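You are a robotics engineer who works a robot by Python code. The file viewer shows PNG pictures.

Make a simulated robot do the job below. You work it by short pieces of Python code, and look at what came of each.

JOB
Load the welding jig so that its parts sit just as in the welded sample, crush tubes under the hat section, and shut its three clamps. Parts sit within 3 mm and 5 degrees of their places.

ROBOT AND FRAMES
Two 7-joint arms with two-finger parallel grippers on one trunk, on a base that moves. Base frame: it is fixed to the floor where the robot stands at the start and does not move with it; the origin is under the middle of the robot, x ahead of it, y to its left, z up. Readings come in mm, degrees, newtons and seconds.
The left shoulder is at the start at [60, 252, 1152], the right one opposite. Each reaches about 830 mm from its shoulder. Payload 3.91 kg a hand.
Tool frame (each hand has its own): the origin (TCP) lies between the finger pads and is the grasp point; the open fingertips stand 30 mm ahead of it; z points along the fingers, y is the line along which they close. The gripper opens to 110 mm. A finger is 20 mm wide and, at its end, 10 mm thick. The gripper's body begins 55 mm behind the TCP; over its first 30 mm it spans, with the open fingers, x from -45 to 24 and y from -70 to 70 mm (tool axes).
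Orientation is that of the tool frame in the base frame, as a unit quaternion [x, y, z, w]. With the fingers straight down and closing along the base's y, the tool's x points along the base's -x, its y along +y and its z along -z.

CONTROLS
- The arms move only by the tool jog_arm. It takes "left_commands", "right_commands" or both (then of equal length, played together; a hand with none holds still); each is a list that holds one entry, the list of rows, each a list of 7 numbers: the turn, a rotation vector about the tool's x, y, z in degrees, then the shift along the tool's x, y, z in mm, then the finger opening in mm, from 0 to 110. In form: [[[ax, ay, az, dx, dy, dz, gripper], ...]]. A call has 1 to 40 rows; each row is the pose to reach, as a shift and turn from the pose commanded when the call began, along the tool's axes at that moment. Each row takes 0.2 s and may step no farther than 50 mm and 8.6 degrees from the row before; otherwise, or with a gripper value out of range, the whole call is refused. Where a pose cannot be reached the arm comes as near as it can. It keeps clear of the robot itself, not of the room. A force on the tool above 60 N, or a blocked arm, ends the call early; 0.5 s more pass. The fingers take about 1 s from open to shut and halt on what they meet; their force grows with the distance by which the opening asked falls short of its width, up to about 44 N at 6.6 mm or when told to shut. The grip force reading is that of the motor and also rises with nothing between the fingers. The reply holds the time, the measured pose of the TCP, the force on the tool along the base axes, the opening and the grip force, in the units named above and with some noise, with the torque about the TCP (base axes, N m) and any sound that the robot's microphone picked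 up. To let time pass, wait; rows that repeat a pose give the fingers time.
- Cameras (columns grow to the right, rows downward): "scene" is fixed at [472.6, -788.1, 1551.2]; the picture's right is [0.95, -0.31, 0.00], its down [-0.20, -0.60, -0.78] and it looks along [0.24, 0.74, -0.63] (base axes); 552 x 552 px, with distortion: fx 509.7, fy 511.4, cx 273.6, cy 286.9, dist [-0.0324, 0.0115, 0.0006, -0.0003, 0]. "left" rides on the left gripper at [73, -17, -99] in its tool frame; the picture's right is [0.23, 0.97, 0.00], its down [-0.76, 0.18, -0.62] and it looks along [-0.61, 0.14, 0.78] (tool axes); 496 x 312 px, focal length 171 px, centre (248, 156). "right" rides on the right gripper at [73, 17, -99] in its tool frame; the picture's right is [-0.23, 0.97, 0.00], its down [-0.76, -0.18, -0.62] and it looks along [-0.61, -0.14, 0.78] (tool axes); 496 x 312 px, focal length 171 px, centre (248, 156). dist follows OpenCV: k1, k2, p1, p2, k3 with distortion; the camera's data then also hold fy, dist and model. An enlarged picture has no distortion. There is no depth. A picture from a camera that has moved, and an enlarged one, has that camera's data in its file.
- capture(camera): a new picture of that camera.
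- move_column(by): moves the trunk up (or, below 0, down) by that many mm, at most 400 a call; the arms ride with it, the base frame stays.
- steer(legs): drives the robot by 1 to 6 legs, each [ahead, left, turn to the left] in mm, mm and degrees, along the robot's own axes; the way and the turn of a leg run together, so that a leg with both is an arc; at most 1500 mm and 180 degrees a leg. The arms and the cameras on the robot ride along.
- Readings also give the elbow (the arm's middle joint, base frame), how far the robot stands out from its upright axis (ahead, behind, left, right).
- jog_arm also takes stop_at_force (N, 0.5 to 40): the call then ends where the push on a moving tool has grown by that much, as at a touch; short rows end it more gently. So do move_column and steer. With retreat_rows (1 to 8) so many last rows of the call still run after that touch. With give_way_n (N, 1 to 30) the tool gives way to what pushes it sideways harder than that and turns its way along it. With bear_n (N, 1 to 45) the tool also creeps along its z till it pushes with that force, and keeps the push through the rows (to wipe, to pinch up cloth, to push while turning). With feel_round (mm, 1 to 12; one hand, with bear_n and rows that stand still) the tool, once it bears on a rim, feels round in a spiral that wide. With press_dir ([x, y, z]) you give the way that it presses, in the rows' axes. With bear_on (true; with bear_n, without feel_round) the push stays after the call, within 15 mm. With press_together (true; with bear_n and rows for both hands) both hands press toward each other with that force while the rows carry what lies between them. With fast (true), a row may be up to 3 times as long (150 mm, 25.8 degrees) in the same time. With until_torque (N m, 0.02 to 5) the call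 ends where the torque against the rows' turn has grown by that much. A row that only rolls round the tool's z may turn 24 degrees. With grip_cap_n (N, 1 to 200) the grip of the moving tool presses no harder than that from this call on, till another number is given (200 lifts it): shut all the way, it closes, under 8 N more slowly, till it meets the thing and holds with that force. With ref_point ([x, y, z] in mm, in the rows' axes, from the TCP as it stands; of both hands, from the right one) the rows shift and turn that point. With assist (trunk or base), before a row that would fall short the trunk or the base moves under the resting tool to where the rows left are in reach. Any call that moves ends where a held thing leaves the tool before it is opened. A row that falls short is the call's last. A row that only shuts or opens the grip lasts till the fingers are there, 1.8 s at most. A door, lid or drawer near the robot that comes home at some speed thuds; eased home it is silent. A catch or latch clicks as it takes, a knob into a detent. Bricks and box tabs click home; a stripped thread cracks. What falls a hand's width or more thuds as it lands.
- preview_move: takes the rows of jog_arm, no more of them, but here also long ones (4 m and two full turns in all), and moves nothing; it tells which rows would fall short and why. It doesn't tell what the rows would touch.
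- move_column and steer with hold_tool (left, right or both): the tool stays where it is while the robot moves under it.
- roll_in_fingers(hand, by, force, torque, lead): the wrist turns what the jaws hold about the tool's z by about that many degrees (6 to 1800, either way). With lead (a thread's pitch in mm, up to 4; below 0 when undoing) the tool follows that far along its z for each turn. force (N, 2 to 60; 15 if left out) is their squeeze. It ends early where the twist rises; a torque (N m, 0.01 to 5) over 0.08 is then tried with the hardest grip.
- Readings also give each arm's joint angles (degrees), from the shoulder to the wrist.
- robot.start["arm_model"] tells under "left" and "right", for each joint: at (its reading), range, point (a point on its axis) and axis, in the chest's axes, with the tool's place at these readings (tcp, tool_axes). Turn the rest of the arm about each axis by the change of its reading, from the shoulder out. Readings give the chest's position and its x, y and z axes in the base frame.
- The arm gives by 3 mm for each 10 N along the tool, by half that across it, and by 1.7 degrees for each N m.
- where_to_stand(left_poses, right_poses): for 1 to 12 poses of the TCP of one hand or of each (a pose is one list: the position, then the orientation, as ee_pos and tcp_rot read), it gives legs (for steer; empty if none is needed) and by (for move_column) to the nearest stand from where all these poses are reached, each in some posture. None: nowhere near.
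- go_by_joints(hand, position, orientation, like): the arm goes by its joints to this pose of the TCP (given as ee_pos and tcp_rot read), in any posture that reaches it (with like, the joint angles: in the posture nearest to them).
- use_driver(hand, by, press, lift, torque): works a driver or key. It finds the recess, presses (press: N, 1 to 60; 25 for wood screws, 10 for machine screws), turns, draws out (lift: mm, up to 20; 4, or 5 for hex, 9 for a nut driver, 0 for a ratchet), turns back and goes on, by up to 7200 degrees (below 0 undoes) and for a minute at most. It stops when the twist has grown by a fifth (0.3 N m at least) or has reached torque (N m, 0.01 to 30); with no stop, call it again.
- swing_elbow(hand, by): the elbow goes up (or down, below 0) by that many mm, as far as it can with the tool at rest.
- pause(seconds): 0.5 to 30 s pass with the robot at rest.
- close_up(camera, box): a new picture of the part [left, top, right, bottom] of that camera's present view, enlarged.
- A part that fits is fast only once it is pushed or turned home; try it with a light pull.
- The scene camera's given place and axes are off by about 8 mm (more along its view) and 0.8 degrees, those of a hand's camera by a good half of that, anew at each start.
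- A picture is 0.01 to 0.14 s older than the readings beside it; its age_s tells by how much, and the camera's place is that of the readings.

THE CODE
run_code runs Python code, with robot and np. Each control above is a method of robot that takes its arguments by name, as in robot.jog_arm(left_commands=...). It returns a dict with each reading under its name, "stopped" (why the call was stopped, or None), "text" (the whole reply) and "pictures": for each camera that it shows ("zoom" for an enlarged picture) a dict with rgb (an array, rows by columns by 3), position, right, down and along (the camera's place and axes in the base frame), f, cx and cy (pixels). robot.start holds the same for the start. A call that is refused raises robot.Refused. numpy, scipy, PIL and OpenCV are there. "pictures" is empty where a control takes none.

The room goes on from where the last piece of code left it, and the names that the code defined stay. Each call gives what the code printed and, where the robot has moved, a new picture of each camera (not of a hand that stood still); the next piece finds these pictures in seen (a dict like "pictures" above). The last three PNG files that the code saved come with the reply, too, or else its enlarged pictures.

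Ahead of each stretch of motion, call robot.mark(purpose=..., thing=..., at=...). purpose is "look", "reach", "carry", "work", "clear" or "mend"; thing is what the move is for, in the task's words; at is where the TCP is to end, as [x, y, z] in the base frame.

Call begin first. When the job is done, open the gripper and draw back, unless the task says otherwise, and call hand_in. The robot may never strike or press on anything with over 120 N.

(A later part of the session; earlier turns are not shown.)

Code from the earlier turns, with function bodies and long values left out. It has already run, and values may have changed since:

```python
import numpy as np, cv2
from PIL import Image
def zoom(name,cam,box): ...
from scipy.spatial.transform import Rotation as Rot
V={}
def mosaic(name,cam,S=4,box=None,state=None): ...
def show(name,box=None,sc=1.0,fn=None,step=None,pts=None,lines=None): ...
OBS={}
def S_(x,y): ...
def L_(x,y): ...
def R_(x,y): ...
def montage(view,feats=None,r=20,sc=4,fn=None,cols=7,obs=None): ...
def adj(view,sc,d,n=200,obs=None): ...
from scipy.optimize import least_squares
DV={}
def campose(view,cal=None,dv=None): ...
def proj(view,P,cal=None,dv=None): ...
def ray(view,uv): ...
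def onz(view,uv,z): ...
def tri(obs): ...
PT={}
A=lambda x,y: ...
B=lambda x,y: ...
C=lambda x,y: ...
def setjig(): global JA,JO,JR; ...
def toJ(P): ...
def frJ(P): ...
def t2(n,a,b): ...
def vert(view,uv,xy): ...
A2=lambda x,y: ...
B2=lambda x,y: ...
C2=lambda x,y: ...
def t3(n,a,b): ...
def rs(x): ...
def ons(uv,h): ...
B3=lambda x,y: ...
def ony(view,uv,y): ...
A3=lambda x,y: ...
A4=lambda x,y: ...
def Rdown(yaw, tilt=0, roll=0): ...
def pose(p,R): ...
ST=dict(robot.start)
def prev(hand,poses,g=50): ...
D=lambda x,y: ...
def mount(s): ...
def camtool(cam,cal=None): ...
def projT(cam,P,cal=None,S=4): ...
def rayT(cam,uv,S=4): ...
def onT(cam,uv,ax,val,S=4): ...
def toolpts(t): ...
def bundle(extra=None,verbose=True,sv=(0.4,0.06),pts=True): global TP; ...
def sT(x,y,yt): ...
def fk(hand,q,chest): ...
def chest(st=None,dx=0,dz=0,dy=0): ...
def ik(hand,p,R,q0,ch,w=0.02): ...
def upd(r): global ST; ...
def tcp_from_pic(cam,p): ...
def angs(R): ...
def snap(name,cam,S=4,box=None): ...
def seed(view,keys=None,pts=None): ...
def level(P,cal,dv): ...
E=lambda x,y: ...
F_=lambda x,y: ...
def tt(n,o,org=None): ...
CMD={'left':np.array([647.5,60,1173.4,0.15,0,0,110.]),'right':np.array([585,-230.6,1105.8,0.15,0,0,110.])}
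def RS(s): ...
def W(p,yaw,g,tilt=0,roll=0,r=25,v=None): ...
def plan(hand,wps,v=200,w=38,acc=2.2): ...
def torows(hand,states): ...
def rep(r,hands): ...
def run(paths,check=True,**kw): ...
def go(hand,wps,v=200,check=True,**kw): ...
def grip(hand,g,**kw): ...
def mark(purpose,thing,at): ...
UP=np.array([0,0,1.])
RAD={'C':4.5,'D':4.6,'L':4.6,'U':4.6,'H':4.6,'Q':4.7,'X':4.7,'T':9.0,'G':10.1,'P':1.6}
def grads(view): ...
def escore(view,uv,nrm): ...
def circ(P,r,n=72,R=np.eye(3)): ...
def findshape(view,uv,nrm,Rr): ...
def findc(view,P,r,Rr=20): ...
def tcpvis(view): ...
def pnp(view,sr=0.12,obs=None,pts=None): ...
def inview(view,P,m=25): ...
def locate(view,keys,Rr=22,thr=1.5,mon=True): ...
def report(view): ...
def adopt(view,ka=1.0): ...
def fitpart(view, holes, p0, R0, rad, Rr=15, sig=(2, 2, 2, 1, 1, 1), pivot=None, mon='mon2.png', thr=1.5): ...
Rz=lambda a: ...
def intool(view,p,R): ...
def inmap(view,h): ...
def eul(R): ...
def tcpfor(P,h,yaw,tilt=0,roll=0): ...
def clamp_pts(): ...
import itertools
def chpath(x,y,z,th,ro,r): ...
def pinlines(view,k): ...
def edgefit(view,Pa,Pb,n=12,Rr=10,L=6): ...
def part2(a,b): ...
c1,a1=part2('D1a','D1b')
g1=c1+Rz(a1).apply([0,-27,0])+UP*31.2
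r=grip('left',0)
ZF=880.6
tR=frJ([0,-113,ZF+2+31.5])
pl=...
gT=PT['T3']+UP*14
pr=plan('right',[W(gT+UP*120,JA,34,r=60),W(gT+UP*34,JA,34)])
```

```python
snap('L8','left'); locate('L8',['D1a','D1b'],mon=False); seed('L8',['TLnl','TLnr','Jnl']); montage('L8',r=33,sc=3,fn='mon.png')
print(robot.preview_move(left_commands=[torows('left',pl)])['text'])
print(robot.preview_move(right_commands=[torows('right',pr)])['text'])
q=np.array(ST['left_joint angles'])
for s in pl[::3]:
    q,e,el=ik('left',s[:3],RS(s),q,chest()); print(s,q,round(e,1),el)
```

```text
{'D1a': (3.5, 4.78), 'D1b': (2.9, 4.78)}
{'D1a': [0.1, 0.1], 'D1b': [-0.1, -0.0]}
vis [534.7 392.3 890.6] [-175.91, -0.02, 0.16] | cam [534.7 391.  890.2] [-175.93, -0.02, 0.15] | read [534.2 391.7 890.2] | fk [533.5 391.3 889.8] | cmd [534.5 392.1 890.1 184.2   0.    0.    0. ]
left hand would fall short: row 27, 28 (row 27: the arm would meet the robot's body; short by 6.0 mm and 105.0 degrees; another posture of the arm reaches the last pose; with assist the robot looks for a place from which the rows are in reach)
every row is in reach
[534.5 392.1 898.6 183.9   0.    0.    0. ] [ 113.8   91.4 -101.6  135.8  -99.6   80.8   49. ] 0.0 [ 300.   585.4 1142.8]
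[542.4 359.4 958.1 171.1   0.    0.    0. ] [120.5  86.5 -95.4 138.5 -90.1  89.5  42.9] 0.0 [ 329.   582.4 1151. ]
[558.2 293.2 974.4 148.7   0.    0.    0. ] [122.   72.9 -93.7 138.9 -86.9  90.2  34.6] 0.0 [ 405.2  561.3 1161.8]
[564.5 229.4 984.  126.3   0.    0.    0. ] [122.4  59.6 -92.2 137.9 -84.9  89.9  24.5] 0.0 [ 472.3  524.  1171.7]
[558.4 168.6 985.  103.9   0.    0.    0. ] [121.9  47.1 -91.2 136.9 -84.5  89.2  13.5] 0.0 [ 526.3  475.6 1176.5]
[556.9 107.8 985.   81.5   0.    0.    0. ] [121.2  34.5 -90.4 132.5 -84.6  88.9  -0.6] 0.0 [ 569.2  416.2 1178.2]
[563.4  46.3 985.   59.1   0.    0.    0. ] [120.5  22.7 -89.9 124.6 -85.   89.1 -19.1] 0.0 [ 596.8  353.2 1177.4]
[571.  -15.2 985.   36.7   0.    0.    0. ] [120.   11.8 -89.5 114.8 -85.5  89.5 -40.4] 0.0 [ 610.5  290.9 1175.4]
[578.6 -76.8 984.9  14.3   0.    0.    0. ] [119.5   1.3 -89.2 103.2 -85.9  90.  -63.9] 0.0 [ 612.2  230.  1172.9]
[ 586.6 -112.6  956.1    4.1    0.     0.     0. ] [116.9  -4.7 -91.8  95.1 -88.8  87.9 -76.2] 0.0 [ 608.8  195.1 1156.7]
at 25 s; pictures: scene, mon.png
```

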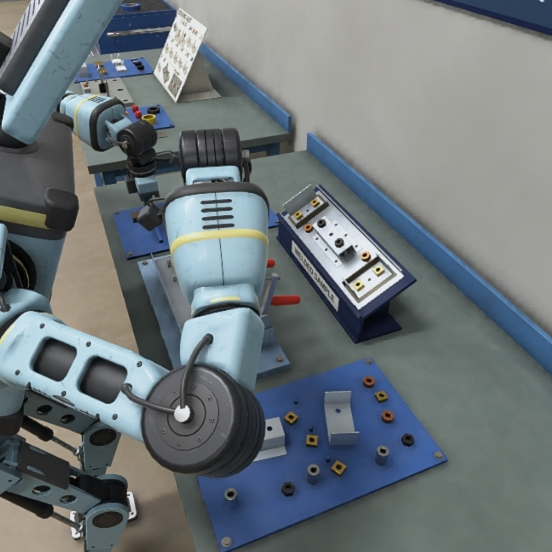

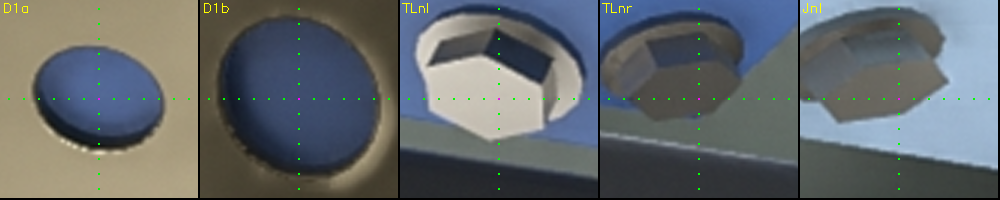

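```python
OBS.pop('L8')
mark('reach','crush tube',gT)
run({'right':pr})
print(robot.preview_move(left_commands=[torows('left',pl)])['text'])
snap('R2','right'); locate('R2',['T3','X2','G2','G1','Q4','Q3','Q2','U2'])
```

```text
t 27.5 stopped: None {"right joints allow a turn about the tool's z of": [150.0, -190.0]}
  right cmd [ 775.3 -428.2  932.1    4.1    0.     0.    34. ] | pos [775.2, -428.8, 932.8] [3.9 0.1 0.1] F [-0.5, -0.1, -0.3] T [0.03, 0.02, 0.01] open 34.7 0.0 
     q [106.7, 58.1, -81.8, 80.8, 85.3, -90.3, 18.5] el [482.5, -522.2, 1122.5] chest [261.9, -0.2, 1158.6]
left hand would fall short: row 27, 28 (row 27: the arm would meet the robot's body; short by 6.0 mm and 105.0 degrees; another posture of the arm reaches the last pose; with assist the robot looks for a place from which the rows are in reach)
{'T3': (3.0, 9.0), 'X2': (3.2, 4.42), 'G2': (3.2, 9.9), 'G1': (3.3, 9.9), 'Q4': (3.7, 4.51), 'Q3': (3.8, 4.7), 'U2': (3.8, 4.69)}
{'T3': [0.9, 0.1], 'X2': [-0.6, -0.3], 'G2': [0.6, 0.6], 'G1': [0.4, 0.2], 'Q4': [-0.3, -0.5], 'Q3': [-0.1, -0.1], 'U2': [-0.9, -0.0]}
vis [ 774.6 -429.2  932.6] [4.0, 0.28, 0.07] | cam [ 774.1 -428.8  932.1] [3.84, 0.32, 0.05] | read [ 775.2 -428.8  932.8] | fk [ 774.8 -429.3  931.3] | cmd [ 775.3 -428.2  932.1    4.1    0.     0.    34. ]
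at 28 s; pictures: scene, right, mon.png
```

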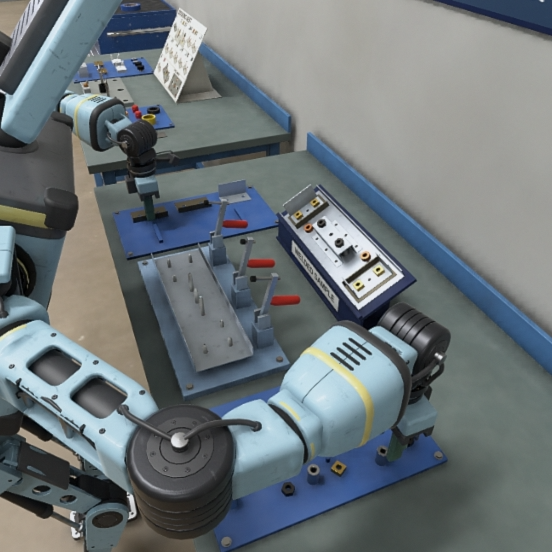

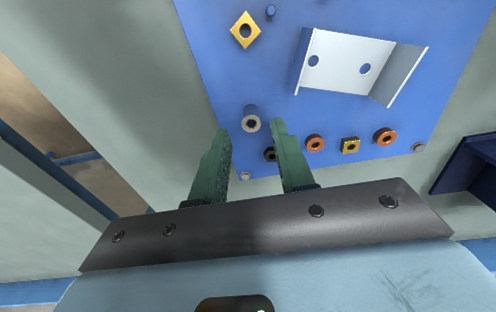

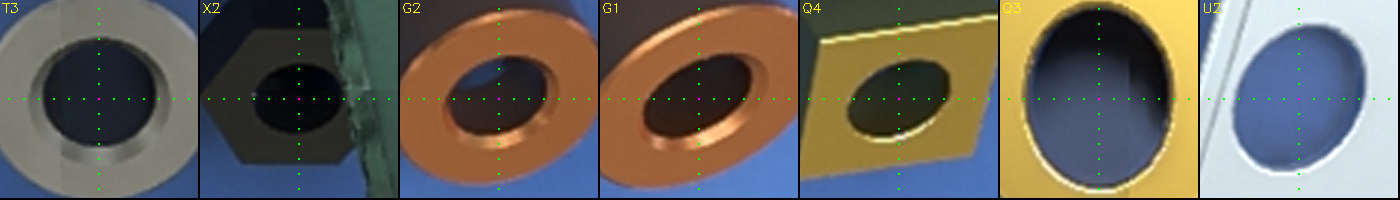

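```python
mark('carry','lipped plate for the right end',tR)
pl=plan('left',[W(g1+UP*60,a1+178,0,r=30),W(frJ([8,250,985]),JA+130,0,r=50),W(frJ([-16,130,985]),JA+85,0,r=50),W(frJ([-4,-105,985]),JA+.4,0,r=35),W(tR+UP*36,JA+.4,0)])
run({'left':pl})
snap('L9','left'); locate('L9',['P5','P6','P7','P8','P9','P4'],thr=1.0)
show('L9',[0,0,1984,936],0.75,'a.png')
```

```text
t 33.6 stopped: None {"left joints allow a turn about the tool's z of": [90.0, -250.0]}
  left cmd [ 586.6 -112.6  950.1    4.5    0.     0.     0. ] | pos [587.3, -113.3, 948.7] [ 4.5 -0.  -0.3] F [-0.5, -0.1, -1.3] T [0.01, 0.03, 0.02] open 0.9 43.7 
     q [117.6, -5.2, -94.2, 94.6, -88.1, 85.8, -75.9] el [611.6, 194.0, 1164.3] chest [262.0, -0.1, 1159.1]
{'P5': (2.6, 1.61), 'P6': (2.7, 1.58), 'P7': (1.5, 1.64), 'P8': (0.8, 1.46), 'P9': (0.6, 1.49), 'P4': (1.7, 1.55)}
{'P5': [0.6, -0.3], 'P6': [1.7, -0.8], 'P7': [-1.8, 4.2], 'P4': [-0.8, -0.0]}
vis [ 586.5 -115.3  951.2] [4.58, -0.13, -0.02] | cam [ 587.3 -114.8  949.2] [4.49, 0.02, -0.33] | read [ 587.3 -113.3  948.7] | fk [ 587.  -113.3  947.4] | cmd [ 586.6 -112.6  950.1    4.5    0.     0.     0. ]
at 34 s; pictures: scene, left, mon.png, a.png
```

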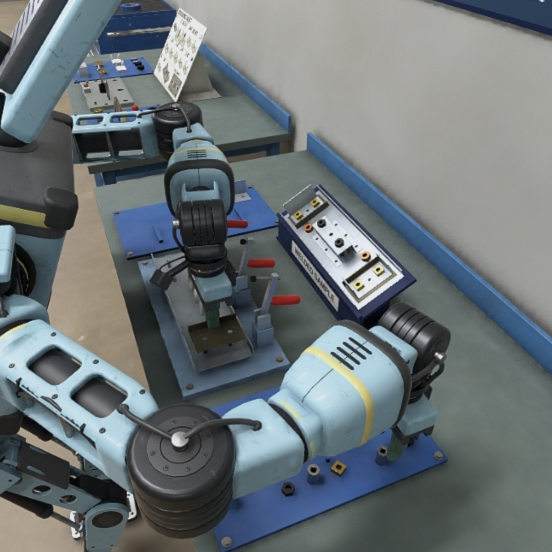

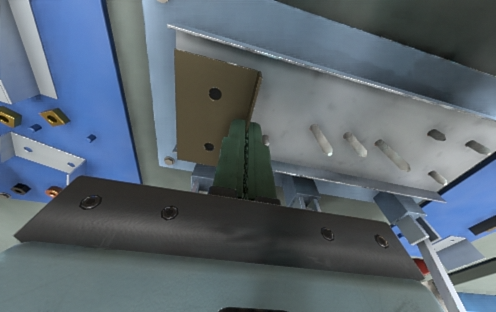

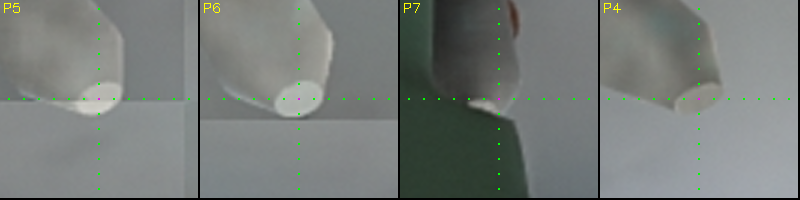

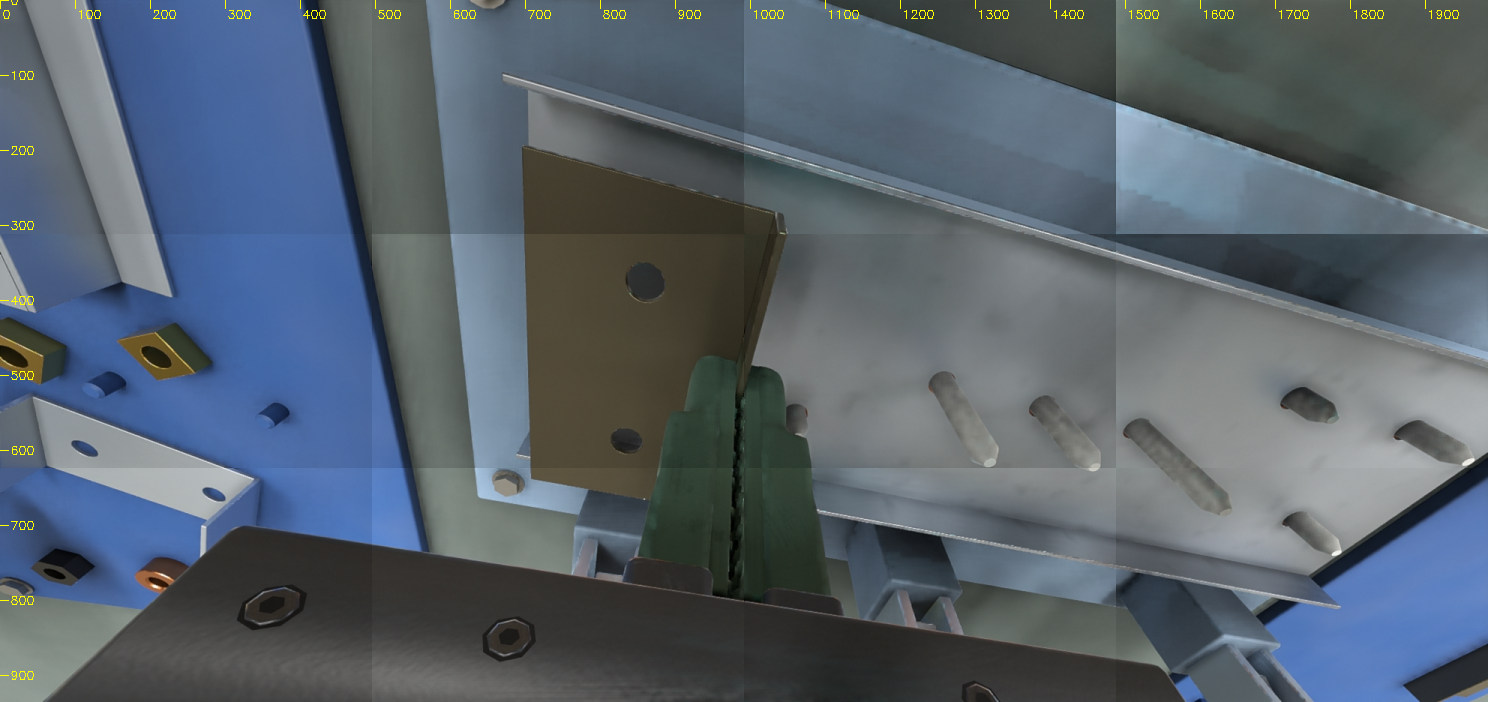

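```python
def hidden(view,P,r):
    v=V[view]
    if v['cam']=='scene': return False
    g=v['st'][v['cam']+'_opening']/2; uv=proj(view,circ(P,r,12)); cnt=np.zeros(12,bool)
    boxes=[([-10,10],[s*g,s*(g+8.5)],[0,30]) for s in(-1,1)]+[([-11,11],[s*g,s*(g+14)],[-55,1]) for s in(-1,1)]+[([-23.5,23.5],[-54,54],[-73,-55.5])]
    for b in boxes:
        h=cv2.convexHull(projT(v['cam'],list(itertools.product(*b)),S=v['S']).astype(np.float32))
        cnt|=np.array([cv2.pointPolygonTest(h,(float(a),float(b_)),False)>=0 for a,b_ in uv])
    return cnt.sum()>=2
GONE=set(k for k in PT if k[0]=='C')|{'D1a','D1b'}
def locate(view,skip=(),Rr=18,mon=True,keys=None):
    o=OBS[view]={}; info={}; DV.pop(view,None)
    for k in (keys or PT):
        if k in GONE or k in skip or k[0] not in RAD or k[:2] in('TL','TR'): continue
        if not inview(view,PT[k]) or hidden(view,PT[k],RAD[k[0]]): continue
        uv,s,r=findc(view,PT[k],RAD[k[0]],Rr); info[k]=round(s,1)
        if s>(1.15 if k[0]=='P' else 2.0): o[k]=list(uv)
    while o:
        e=pnp(view); k=max(e,key=lambda k:np.hypot(*e[k]))
        if np.hypot(*e[k])>2.5: print('drop',k,e[k]); o.pop(k)
        else: break
    print({k:(info[k],e[k]) for k in o}); report(view)
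    if mon and o: montage(view,r=33,sc=2,cols=10,fn='mon.png')
def fit2(views,holes,p0,R0,rad,Rr=20,sig=(2,2,2,1,1,1),thr=1.5):
    O={}
    for w in views:
        O[w]={}
        for k,h in holes.items():
            P=p0+R0.apply(h)
            if inview(w,P,12) and not hidden(w,P,rad*.6):
                uv,s,r=findc(w,P,rad,Rr); print(w,k,round(s,1),round(r,2),end='; ')
                if s>thr: O[w][k]=list(uv)
    ps=lambda x:(p0+R0.apply(x[:3]),R0*Rot.from_rotvec(np.radians(x[3:])))
    def f(x):
        p,R=ps(x); return np.concatenate([(proj(w,p+R.apply(holes[k]))-O[w][k])/0.8 for w in O for k in O[w]]+[x/np.array(sig)])
    s=least_squares(f,np.zeros(6),loss='soft_l1',f_scale=2); print('\n x',np.round(s.x,2).tolist(),'res',s.fun[:-6]*.8)
    ims=[]
    for w in O:
        if O[w]: montage(w,obs=O[w],r=50,sc=2,fn='mon2.png'); ims.append(np.array(Image.open('mon2.png')))
    Image.fromarray(np.hstack(ims)).save('mon2.png')
    p,R=ps(s.x); print(' part at',toJ(p),eul(R)); return p,R
def ssnap(name,P,half=40):
    uv=proj('S0',P)/6; return snap(name,'scene',6,[uv[0]-max(half,46),uv[1]-max(half,46),uv[0]+max(half,46),uv[1]+max(half,46)])
locate('L9',skip=['P8','P9'])
ssnap('S1',frJ([0,-140,905]))
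pt,Rt=tcpvis('L9'); H2={'a':[-24,0,0],'b':[24,0,0]}
p,R=fit2(['L9','S1'],H2,pt+Rt.apply([0,-27,31.5]),Rt*Rdown(0).inv(),4.75); hP=intool('L9',p,R); print(hP[0])
show('S1',[1000,1700,1600,2300],1.6,'a.png')
```

```text
{'P2': (3.4, [0.1, -0.1]), 'P3': (2.1, [-0.1, 0.2]), 'P4': (1.7, [0.1, -0.0]), 'P5': (2.6, [-0.1, -0.1]), 'P6': (2.7, [-0.1, 0.0]), 'Q1': (3.6, [-0.0, 0.3]), 'X2': (3.7, [-0.2, 0.0]), 'U1': (3.7, [0.4, -0.1]), 'U2': (3.6, [-0.1, -0.2])}
vis [ 587.1 -113.9  949.1] [4.54, 0.02, -0.37] | cam [ 587.3 -114.8  949.2] [4.49, 0.02, -0.33] | read [ 587.3 -113.3  948.7] | fk [ 587.  -113.3  947.4] | cmd [ 586.6 -112.6  950.1    4.5    0.     0.     0. ]
L9 a 2.1 4.56; L9 b 2.4 4.66; S1 a 2.8 4.46; S1 b 3.3 4.46; 
 x [0.37, 0.01, -0.93, -0.0, -0.11, 0.26] res [ 0.  -0.2 -0.2 -0.9  0.5 -0.3  0.4 -1. ]
 part at [   0.9 -141.1  916.5] [4.8, -0.09, 0.37]
[ -0.4 -27.   32.4]
at 34 s; pictures: mon.png, mon2.png, a.png
```

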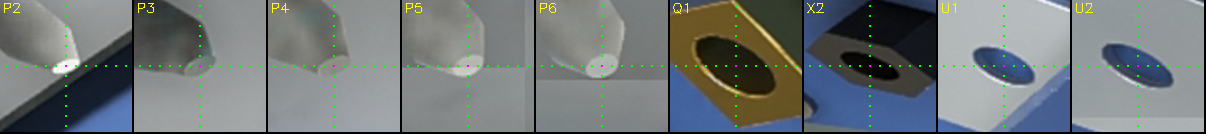

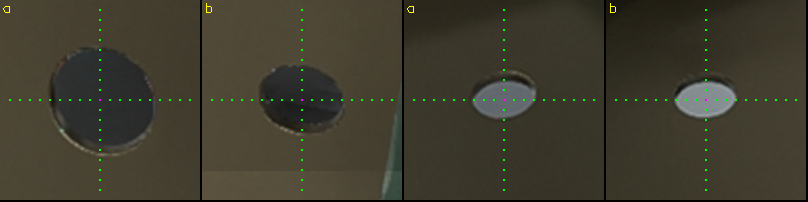

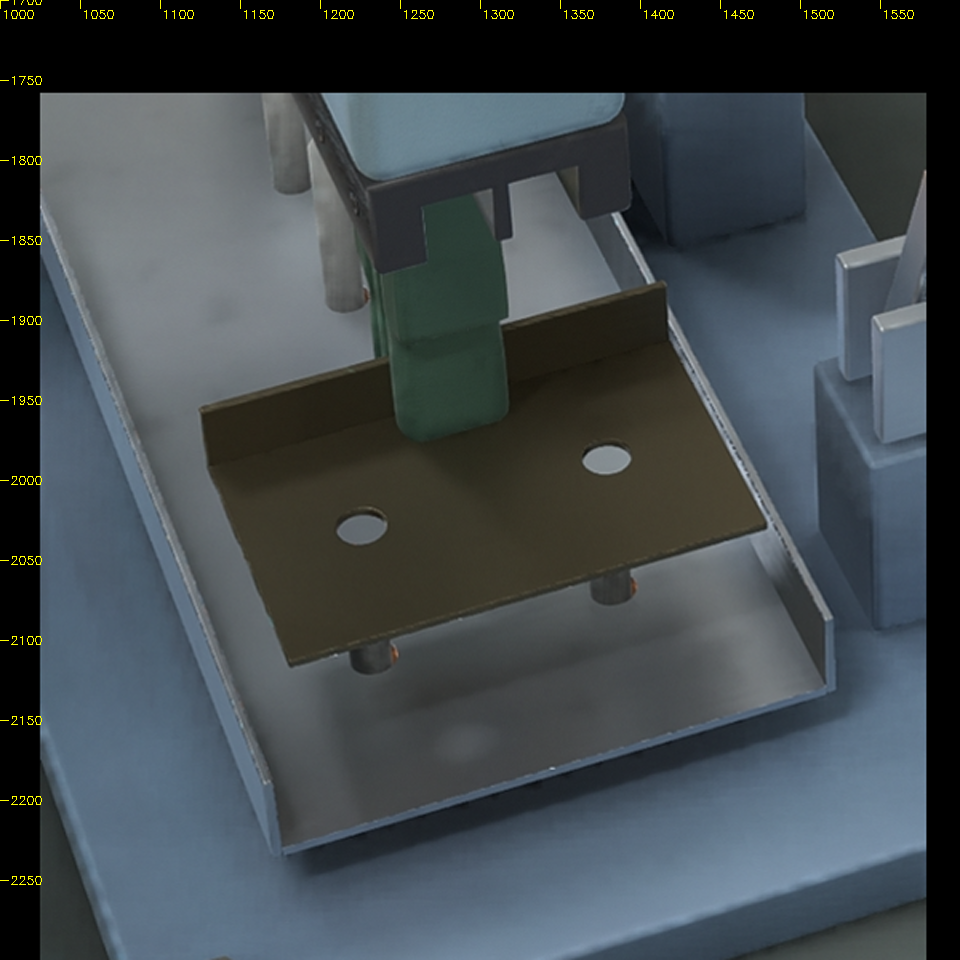

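```python
def lower(hand,d,dyaw=0,first=8,F=8,tilt=None,roll=None):
    s=CMD[hand].copy(); d=np.array(d,float); ti=s[4] if tilt is None else tilt; ro=s[5] if roll is None else roll
    r=go(hand,[W(s[:3]+[d[0],d[1],-first],s[3]+dyaw,s[6],ti,ro,r=3),W(s[:3]+d,s[3]+dyaw,s[6],ti,ro)],v=25,stop_at_force=F)
    if r['stopped']: CMD[hand][:3]=r[hand+'_ee_pos']
    return r
r=lower('left',frJ([0,-140,ZF+1-.6])-p+JR@[0.28,0,0],-0.6)
snap('L10','left'); locate('L10')
pp,RR=inmap('L10',hP); print(toJ(pp),eul(RR))
ssnap('S2',frJ([0,-140,895])); show('S2',[1000,1750,1600,2350],1.6,'a.png')
```

```text
t 35.8 stopped: None {"left joints allow a turn about the tool's z of": [90.0, -250.0]}
  left cmd [ 586.  -111.5  914.6    3.9    0.     0.     0. ] | pos [585.9, -112.6, 913.9] [ 4.  -0.1 -0.1] F [2.9, -0.5, 4.5] T [-0.05, 0.11, 0.06] open 0.9 43.9 
     q [114.6, -5.2, -97.3, 94.8, -91.4, 83.0, -75.9] el [609.6, 188.8, 1143.5] chest [262.5, 0.6, 1160.2]
{'P2': (3.0, [0.2, -0.1]), 'P3': (2.2, [0.0, 0.1]), 'P4': (2.0, [-0.0, 0.1]), 'P5': (2.7, [-0.3, 0.2]), 'P6': (3.0, [0.0, -0.0]), 'P8': (2.7, [0.5, -0.1]), 'P9': (2.9, [-0.4, -0.5]), 'Q1': (3.7, [-0.3, 0.4]), 'U1': (3.6, [0.3, -0.1])}
vis [ 585.6 -112.3  914.7] [4.15, -0.06, -0.21] | cam [ 586.6 -112.7  915.9] [4.19, -0.11, -0.15] | read [ 585.9 -112.6  913.9] | fk [ 585.4 -111.4  914.3] | cmd [ 586.  -111.5  914.6    3.9    0.     0.     0. ]
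[  -0.6 -139.5  882.1] [4.41, -0.17, 0.21]
at 36 s; pictures: scene, left, mon.png, a.png
```

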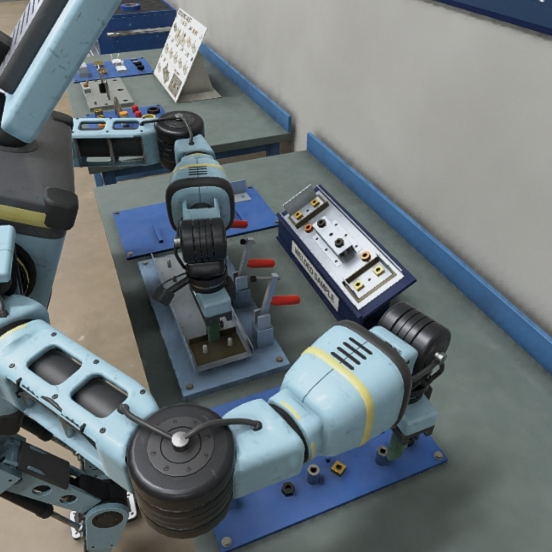

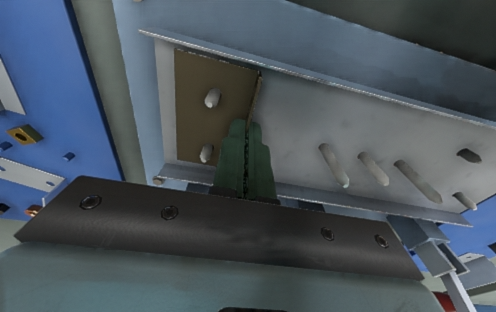

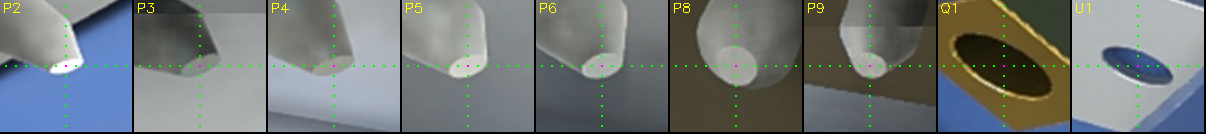

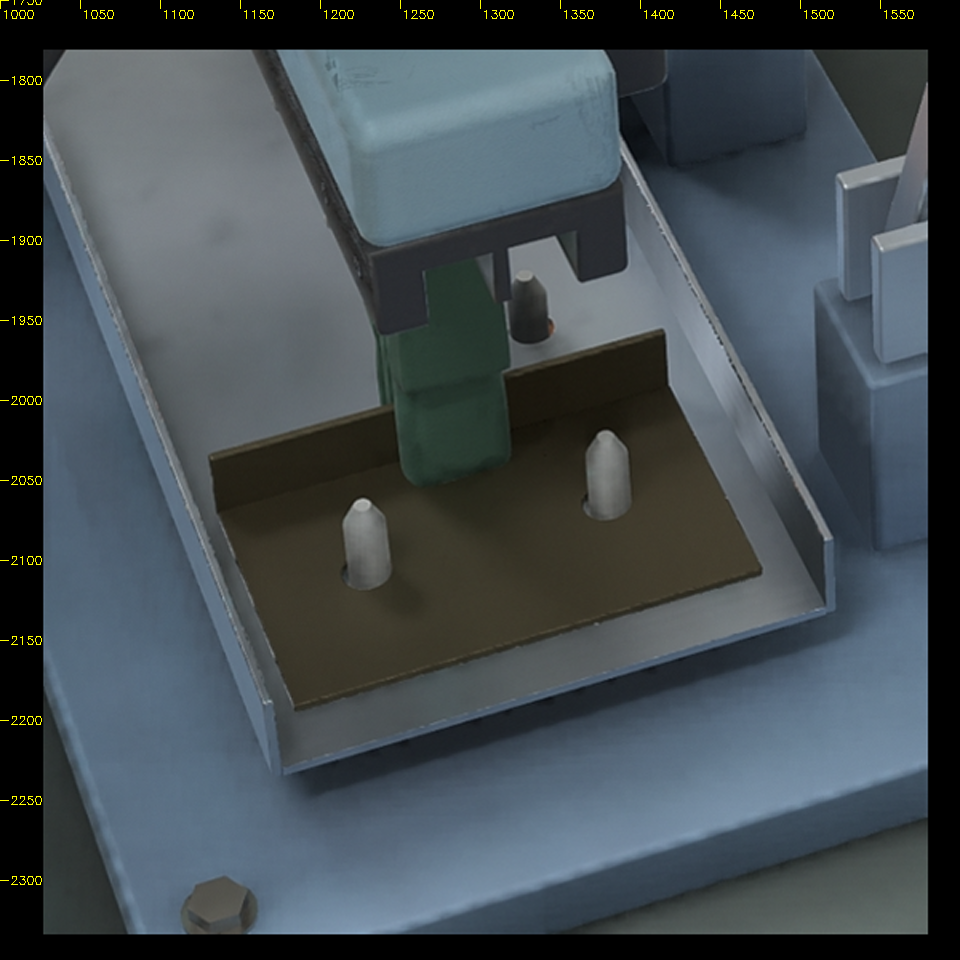

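```python
def adopt(view,k=0.6,ka=0.25):
    h=V[view]['cam']; p,R=tcpvis(view); a=angs(R); CMD[h][:3]+=k*(p-CMD[h][:3]); CMD[h][3:6]+=ka*((a-CMD[h][3:6]+180)%360-180)
adopt('L10')
c2,a2=part2('D2a','D2b'); g2=c2+Rz(a2).apply([0,-27,0])+UP*33; print(c2,a2)
mark('clear','lipped plate for the right end',CMD['left'][:3]+UP*50)
grip('left',14)
mark('reach','lipped plate for the left end',g2)
s=CMD['left']
go('left',[W(s[:3]+UP*66,JA,16,r=30),W(frJ([-10,120,980]),JA,18,r=50),W(frJ([10,240,980]),JA,18,r=50),W(g2+UP*62,a2,18,r=30),W(g2+UP*26,a2,18)])
snap('L11','left'); locate('L11')
show('L11',[0,0,1984,936],0.6,'a.png',lines=[proj('L11',[c2+Rz(a2).apply([x,-27,13.8]) for x in(-46,46)])])
```

```text
[652.7 431.2 858.9] 4.155428174190686
t 36.8 stopped: None {'left_mean force': [-0.07, -0.09, 0.28], 'right_mean force': [-0.08, 0.05, -0.3], "left joints allow a turn about the tool's z of": [90.0, -250.0]}
  left cmd [ 585.8 -112.   914.6    4.    -0.    -0.1   14. ] | pos [585.9, -112.6, 913.9] [ 4.  -0.  -0.1] F [-0.3, 0.4, 0.0] T [-0.02, 0.01, 0.0] open 13.7 0.0 
     q [114.6, -5.2, -97.3, 94.7, -91.4, 83.1, -76.0] el [609.6, 188.8, 1143.5] chest [262.3, 0.6, 1160.1]
t 41.5 stopped: None {"left joints allow a turn about the tool's z of": [30.0, -310.0]}
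  left cmd [654.6 404.3 917.9   4.2   0.    0.   18. ] | pos [656.7, 403.7, 915.7] [ 3.9 -0.  -0.1] F [0.5, -0.7, 0.1] T [-0.04, -0.01, 0.0] open 17.1 0.2 
     q [113.6, 74.7, -95.9, 112.0, -93.4, 83.1, -138.5] el [395.4, 566.2, 1143.7] chest [262.4, 0.5, 1159.7]
{'D2a': (2.8, [-0.3, -0.2]), 'La': (3.7, [0.5, 0.2])}
vis [656.2 403.8 915. ] [4.04, -0.04, -0.03] | cam [656.6 404.3 915.5] [3.92, -0.01, -0.04] | read [656.7 403.7 915.7] | fk [656.2 404.7 915.5] | cmd [654.6 404.3 917.9   4.2   0.    0.   18. ]
at 41 s; pictures: scene, left, mon.png, a.png
```

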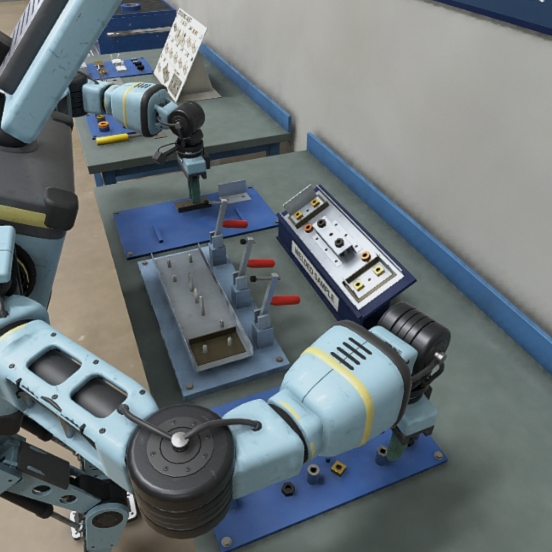

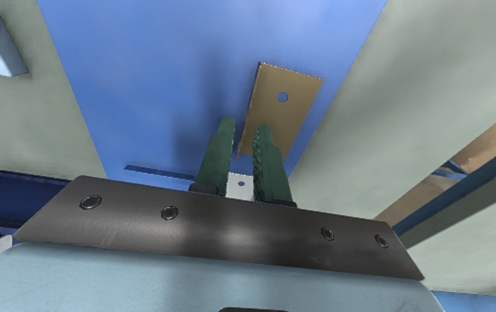

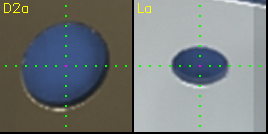

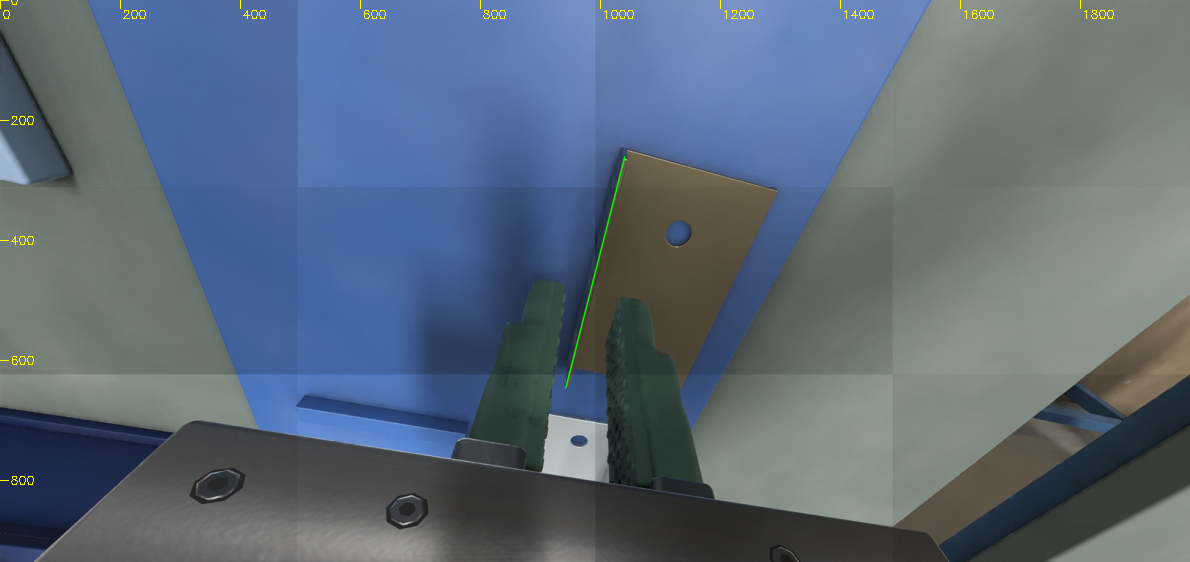

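```python
for k in('La','Lb'): PT[k]=onz('L1',OBS['L1'][k],PT['U1'][2])
locate('L11',mon=False); adopt('L11',0.85)
mark('reach','lipped plate for the left end',g2)
go('left',[W(g2,a2,12)],v=90)
r=grip('left',0); assert 0.3<r['left_opening']<4
GONE|={'D2a','D2b'}
tL=frJ([0,113,ZF+2+33])
mark('carry','lipped plate for the left end',tL)
go('left',[W(g2+UP*60,a2,0,r=30),W(frJ([4,245,968]),JA,0,r=60),W(frJ([-2,118,968]),JA,0,r=20),W(tL+UP*32,JA,0)])
snap('L12','left'); locate('L12',skip=['P1','P2'])
ssnap('S3',frJ([0,140,905]))
pt,Rt=tcpvis('L12')
p,R=fit2(['L12','S3'],H2,pt+Rt.apply([0,27,34]),Rt*Rdown(0).inv(),4.6); hP=intool('L12',p,R); print(hP[0])
show('L12',[0,0,1984,936],0.6,'a.png')
```

```text
{'D2a': (2.8, [-0.3, -0.2]), 'La': (3.7, [0.4, 0.3])}
vis [655.8 403.4 916.3] [4.05, -0.06, -0.02] | cam [656.6 404.3 915.5] [3.92, -0.01, -0.04] | read [656.7 403.7 915.7] | fk [656.2 404.7 915.5] | cmd [654.6 404.3 917.9   4.2   0.    0.   18. ]
t 42.7 stopped: None {"left joints allow a turn about the tool's z of": [30.0, -310.0]}
  left cmd [654.6 404.3 891.9   4.2   0.    0.   12. ] | pos [655.4, 406.2, 891.6] [ 3.9 -0.  -0.1] F [-0.2, -0.7, -0.1] T [-0.01, 0.0, -0.02] open 10.9 0.0 
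     q [110.8, 74.5, -96.9, 111.4, -95.4, 80.0, -138.6] el [394.6, 565.4, 1137.8] chest [262.4, 0.6, 1159.7]
t 43.3 stopped: None {'left_mean force': [-0.04, -0.02, 0.14], 'right_mean force': [0.46, 0.03, 0.06], "left joints allow a turn about the tool's z of": [30.0, -310.0]}
  left cmd [654.6 404.3 891.9   4.2   0.    0.    0. ] | pos [655.4, 406.2, 891.6] [ 4.  -0.  -0.1] F [0.6, -0.6, 0.6] T [-0.04, -0.03, -0.03] open 0.8 44.2 
     q [110.8, 74.5, -96.9, 111.4, -95.4, 80.0, -138.6] el [394.6, 565.4, 1137.8] chest [262.4, 0.6, 1159.7]
t 46.5 stopped: None {"left joints allow a turn about the tool's z of": [90.0, -250.0]}
  left cmd [570.4 112.9 947.6   4.1   0.    0.    0. ] | pos [569.9, 114.1, 947.0] [ 4.  -0.  -0.1] F [-0.4, 0.7, -0.5] T [0.0, 0.01, 0.0] open 0.8 44.1 
     q [117.1, 35.4, -94.4, 130.9, -91.2, 86.6, -80.6] el [567.6, 421.9, 1159.0] chest [262.3, -0.0, 1159.8]
{'P3': (2.5, [-0.2, 0.1]), 'P4': (2.2, [0.4, -0.2]), 'P5': (2.5, [-0.1, -0.1]), 'P6': (2.9, [-0.3, 0.0]), 'P7': (3.4, [0.3, 0.2])}
vis [569.4 113.  947.7] [4.03, 0.04, -0.16] | cam [569.3 113.  947.9] [3.92, 0.07, -0.16] | read [569.9 114.1 947. ] | fk [569.1 113.2 947.8] | cmd [570.4 112.9 947.6   4.1   0.    0.    0. ]
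L12 a 2.5 4.69; S3 a 3.0 4.32; S3 b 2.8 4.88; 
 x [0.98, 0.78, -0.05, -0.0, -0.26, 0.37] res [ 0.  -0.7  0.6 -1.   0.4  0. ]
 part at [ -0.1 141.1 913.7] [4.41, -0.22, 0.16]
[-1.  27.8 34. ]
at 47 s; pictures: scene, left, mon.png, mon2.png, a.png
```

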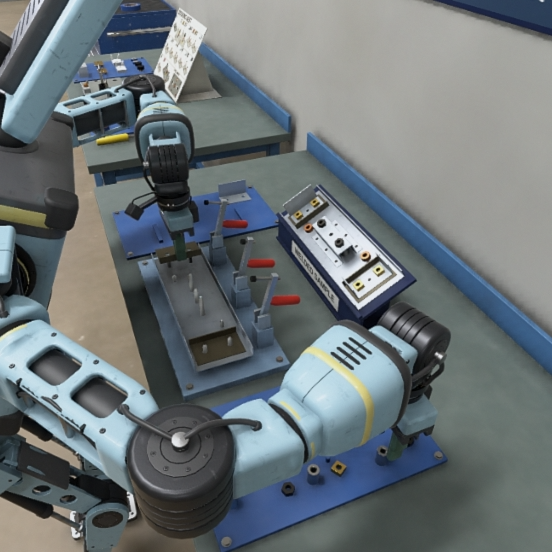

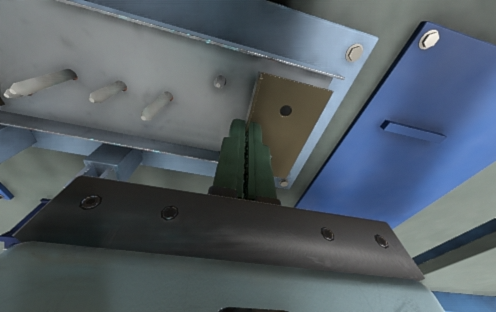

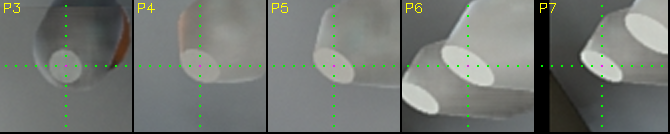

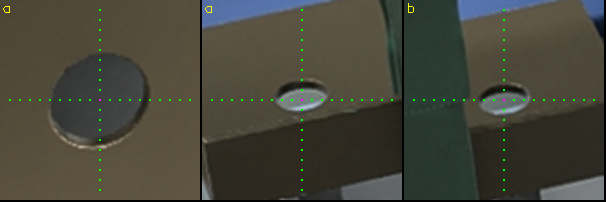

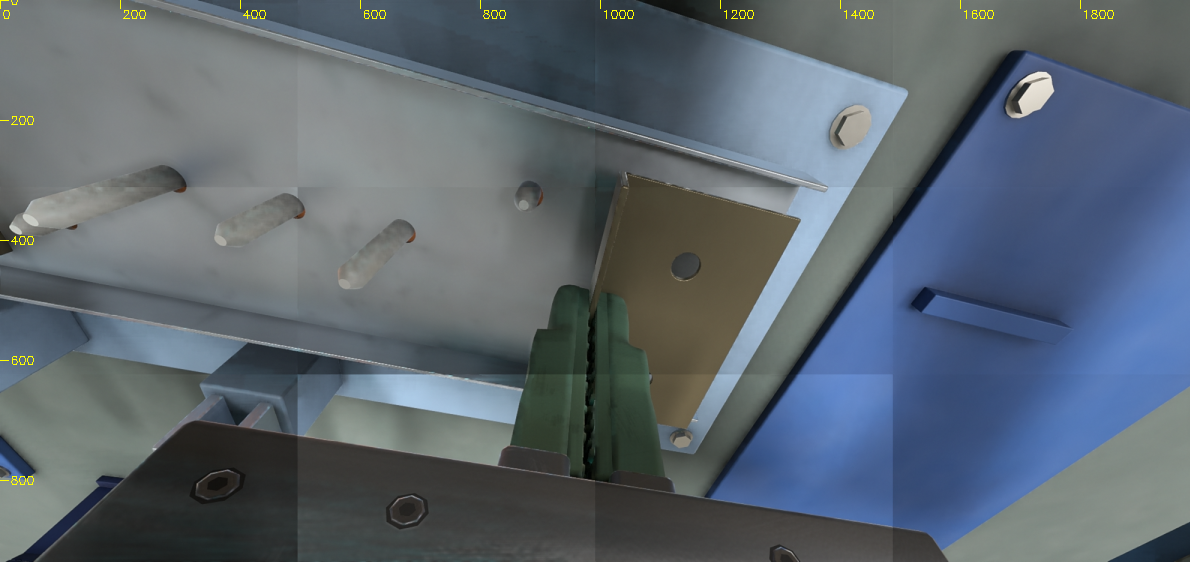

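```python
adopt('L12',0.5)
r=lower('left',JR@[-0.1,-0.8,881.7-p[2]],-0.1)
snap('L13','left'); locate('L13',mon=False)
pp,RR=inmap('L13',hP); print(toJ(pp),eul(RR))
show('L13',[700,100,1600,800],1,'a.png')
```

```text
t 48.7 stopped: None {"left joints allow a turn about the tool's z of": [90.0, -250.0]}
  left cmd [569.9 112.1 915.6   4.    0.   -0.    0. ] | pos [570.0, 112.2, 915.5] [ 4.  0. -0.] F [0.4, 0.1, -1.0] T [-0.04, -0.04, -0.02] open 0.8 43.9 
     q [113.5, 35.1, -97.1, 130.2, -96.5, 84.8, -80.6] el [570.5, 422.9, 1137.1] chest [262.3, -0.1, 1159.8]
{'P1': (3.0, [0.1, -0.4]), 'P3': (2.4, [-0.2, 0.5]), 'P4': (2.2, [0.3, -0.0]), 'P5': (2.8, [-0.2, -0.0])}
vis [569.3 112.1 916.5] [4.04, 0.14, -0.04] | cam [569.4 111.5 916.8] [3.98, 0.14, -0.1] | read [570.  112.2 915.5] | fk [569.5 112.5 916.1] | cmd [569.9 112.1 915.6   4.    0.   -0.    0. ]
[ -0.2 140.2 882.4] [4.41, -0.13, 0.04]
at 49 s; pictures: scene, left, a.png
```

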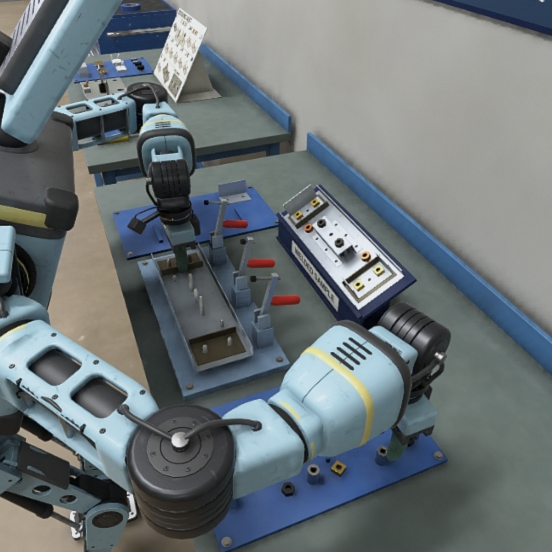

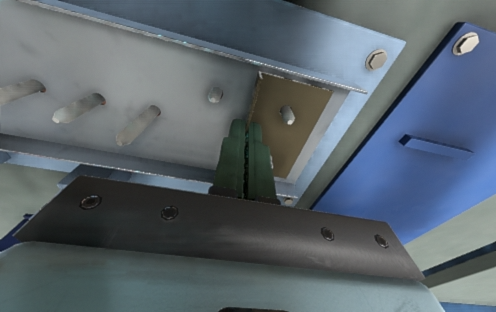

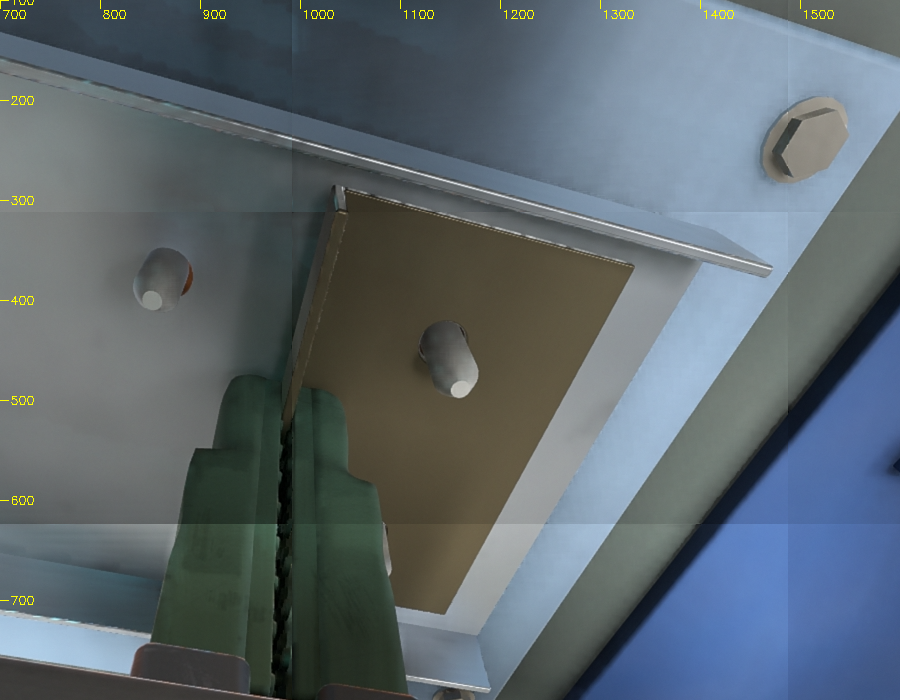

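```python
adopt('L13',0.5)
cL,aL=part2('La','Lb'); gL=cL+Rz(aL).apply([0,21.1,0])+UP*48; print(cL,aL)
mark('clear','lipped plate for the left end',CMD['left'][:3]+UP*45)
grip('left',14)
mark('reach','angle bracket',gL)
s=CMD['left']
go('left',[W(s[:3]+UP*48,JA,16,r=25),W(frJ([12,240,970]),JA,18,r=50),W(gL+UP*68,aL,20,r=25),W(gL+UP*36,aL,20)])
snap('L14','left'); locate('L14')
show('L14',[0,0,1984,936],0.6,'a.png',lines=[proj('L14',[cL+Rz(aL).apply([x,21.1,40]) for x in(-40,40)])])
```

```text
[771.3 428.2 858.6] 4.412552737234352
t 49.3 stopped: None {'left_mean force': [-0.16, 0.57, -0.37], 'right_mean force': [0.12, -0.09, 0.08], "left joints allow a turn about the tool's z of": [90.0, -250.0]}
  left cmd [569.6 112.1 916.1   4.    0.   -0.   14. ] | pos [570.0, 112.2, 915.5] [ 4.  0. -0.] F [0.7, 0.7, 0.3] T [-0.02, -0.01, -0.01] open 14.0 0.0 
     q [113.5, 35.1, -97.1, 130.2, -96.5, 84.8, -80.6] el [570.5, 422.9, 1137.1] chest [262.2, -0.1, 1159.8]
t 52.9 stopped: None {"left joints allow a turn about the tool's z of": [10.0, -320.0]}
  left cmd [769.6 449.2 942.6   4.4   0.    0.   20. ] | pos [770.3, 451.1, 941.4] [ 4.4 -0.2  0.1] F [0.3, 0.3, -0.3] T [-0.01, 0.0, -0.01] open 19.8 0.0 
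     q [115.2, 60.2, -93.4, 80.2, -89.5, 86.4, -155.7] el [471.9, 529.1, 1148.8] chest [261.9, -1.3, 1160.1]
{'La': (3.6, [-0.0, -0.0])}
vis [769.2 449.9 942.6] [4.5, -0.22, 0.02] | cam [769.7 450.4 942.7] [4.51, -0.23, 0.01] | read [770.3 451.1 941.4] | fk [769.5 448.9 941.1] | cmd [769.6 449.2 942.6   4.4   0.    0.   20. ]
at 53 s; pictures: scene, left, mon.png, a.png
```

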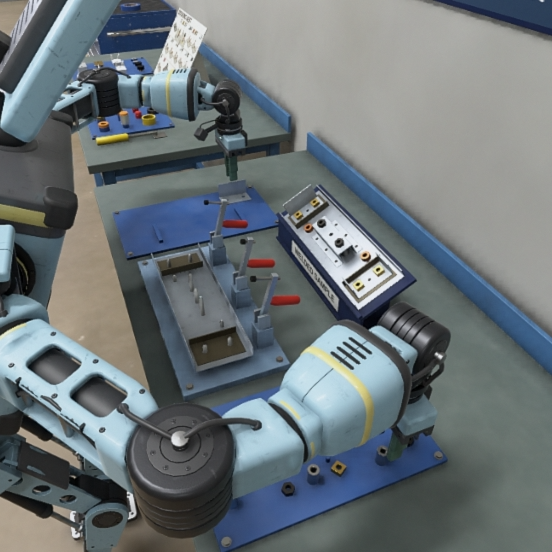

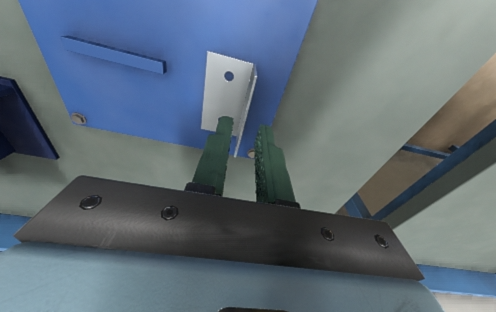

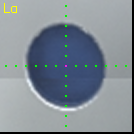

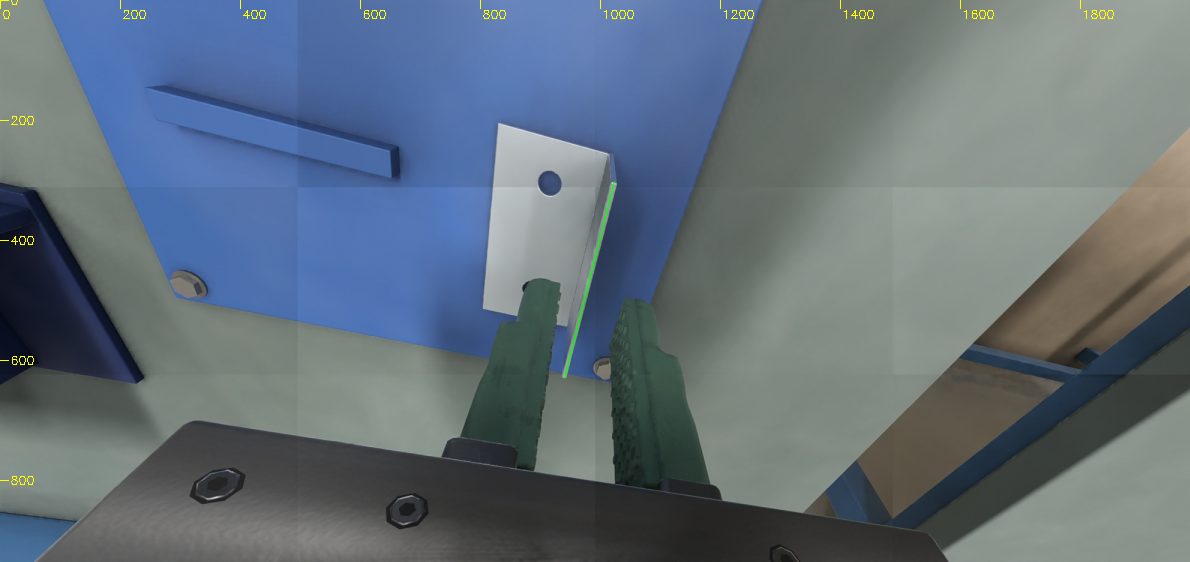

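```python
adopt('L14',0.6)
mark('reach','angle bracket',gL)
go('left',[W(gL,aL,12)],v=100)
r=grip('left',0); assert 0.2<r['left_opening']<4
GONE|={'La','Lb'}
tL=frJ([0,161.1,884.5+48])
mark('carry','angle bracket',tL)
go('left',[W(gL+UP*60,aL,0,r=30),W(frJ([6,258,985]),JA,0,r=55),W(frJ([0,165,985]),JA,0,r=20),W(tL+UP*29,JA,0)])
snap('L15','left'); locate('L15',skip=['P1','P2'])
ssnap('S4',frJ([0,140,910]))
pt,Rt=tcpvis('L15')
p,R=fit2(['L15','S4'],H2,pt+Rt.apply([0,-21.1,48.5]),Rt*Rdown(0).inv(),4.6); hP=intool('L15',p,R); print(hP[0])
show('L15',[0,0,1984,936],0.6,'a.png')
```

```text
t 54.2 stopped: None {"left joints allow a turn about the tool's z of": [10.0, -320.0]}
  left cmd [769.6 449.2 906.6   4.4   0.    0.   12. ] | pos [771.0, 449.7, 906.5] [ 4.4 -0.1  0. ] F [0.1, 0.1, 0.8] T [0.0, -0.01, -0.01] open 13.0 0.0 
     q [111.4, 59.7, -94.0, 79.4, -90.6, 82.3, -155.8] el [472.2, 525.4, 1138.7] chest [262.0, -1.3, 1160.1]
t 54.8 stopped: None {'left_mean force': [-0.01, -0.18, 0.34], 'right_mean force': [0.03, 0.15, -0.19], "left joints allow a turn about the tool's z of": [10.0, -320.0]}
  left cmd [769.6 449.2 906.6   4.4   0.    0.    0. ] | pos [771.1, 449.7, 906.6] [ 4.4 -0.1  0. ] F [0.5, -0.9, 0.4] T [0.01, -0.03, -0.03] open 1.0 44.2 
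     q [111.4, 59.7, -94.0, 79.4, -90.6, 82.3, -155.8] el [472.2, 525.4, 1138.7] chest [262.0, -1.4, 1160.1]
t 58.2 stopped: None {"left joints allow a turn about the tool's z of": [80.0, -260.0]}
  left cmd [567.  160.8 961.5   4.1   0.    0.    0. ] | pos [567.2, 163.0, 960.6] [ 4.   0.2 -0. ] F [-1.2, 0.1, -1.0] T [-0.01, 0.01, 0.0] open 1.0 43.8 
     q [118.8, 45.4, -93.6, 134.9, -89.0, 87.5, -86.7] el [534.2, 468.5, 1163.7] chest [262.8, 0.8, 1158.2]
{'P3': (2.5, [-0.0, -0.0]), 'P4': (2.3, [0.3, -0.1]), 'P5': (2.7, [-0.2, 0.1])}
vis [566.9 161.2 961. ] [3.97, 0.31, -0.05] | cam [568.2 160.6 960.9] [3.97, 0.29, -0.09] | read [567.2 163.  960.6] | fk [567.7 162.8 959.4] | cmd [567.  160.8 961.5   4.1   0.    0.    0. ]
L15 a 3.4 4.6; L15 b 3.2 4.51; S4 a 2.7 4.78; S4 b 2.3 4.69; 
 x [0.52, 0.26, 0.77, -0.0, -0.13, -0.08] res [-0.   0.1 -0.  -0.2  0.2  0.  -0.2 -0.1]
 part at [  0.1 140.7 913.2] [3.88, 0.18, 0.05]
[ -0.5 -20.8  47.7]
at 58 s; pictures: scene, left, mon.png, mon2.png, a.png
```

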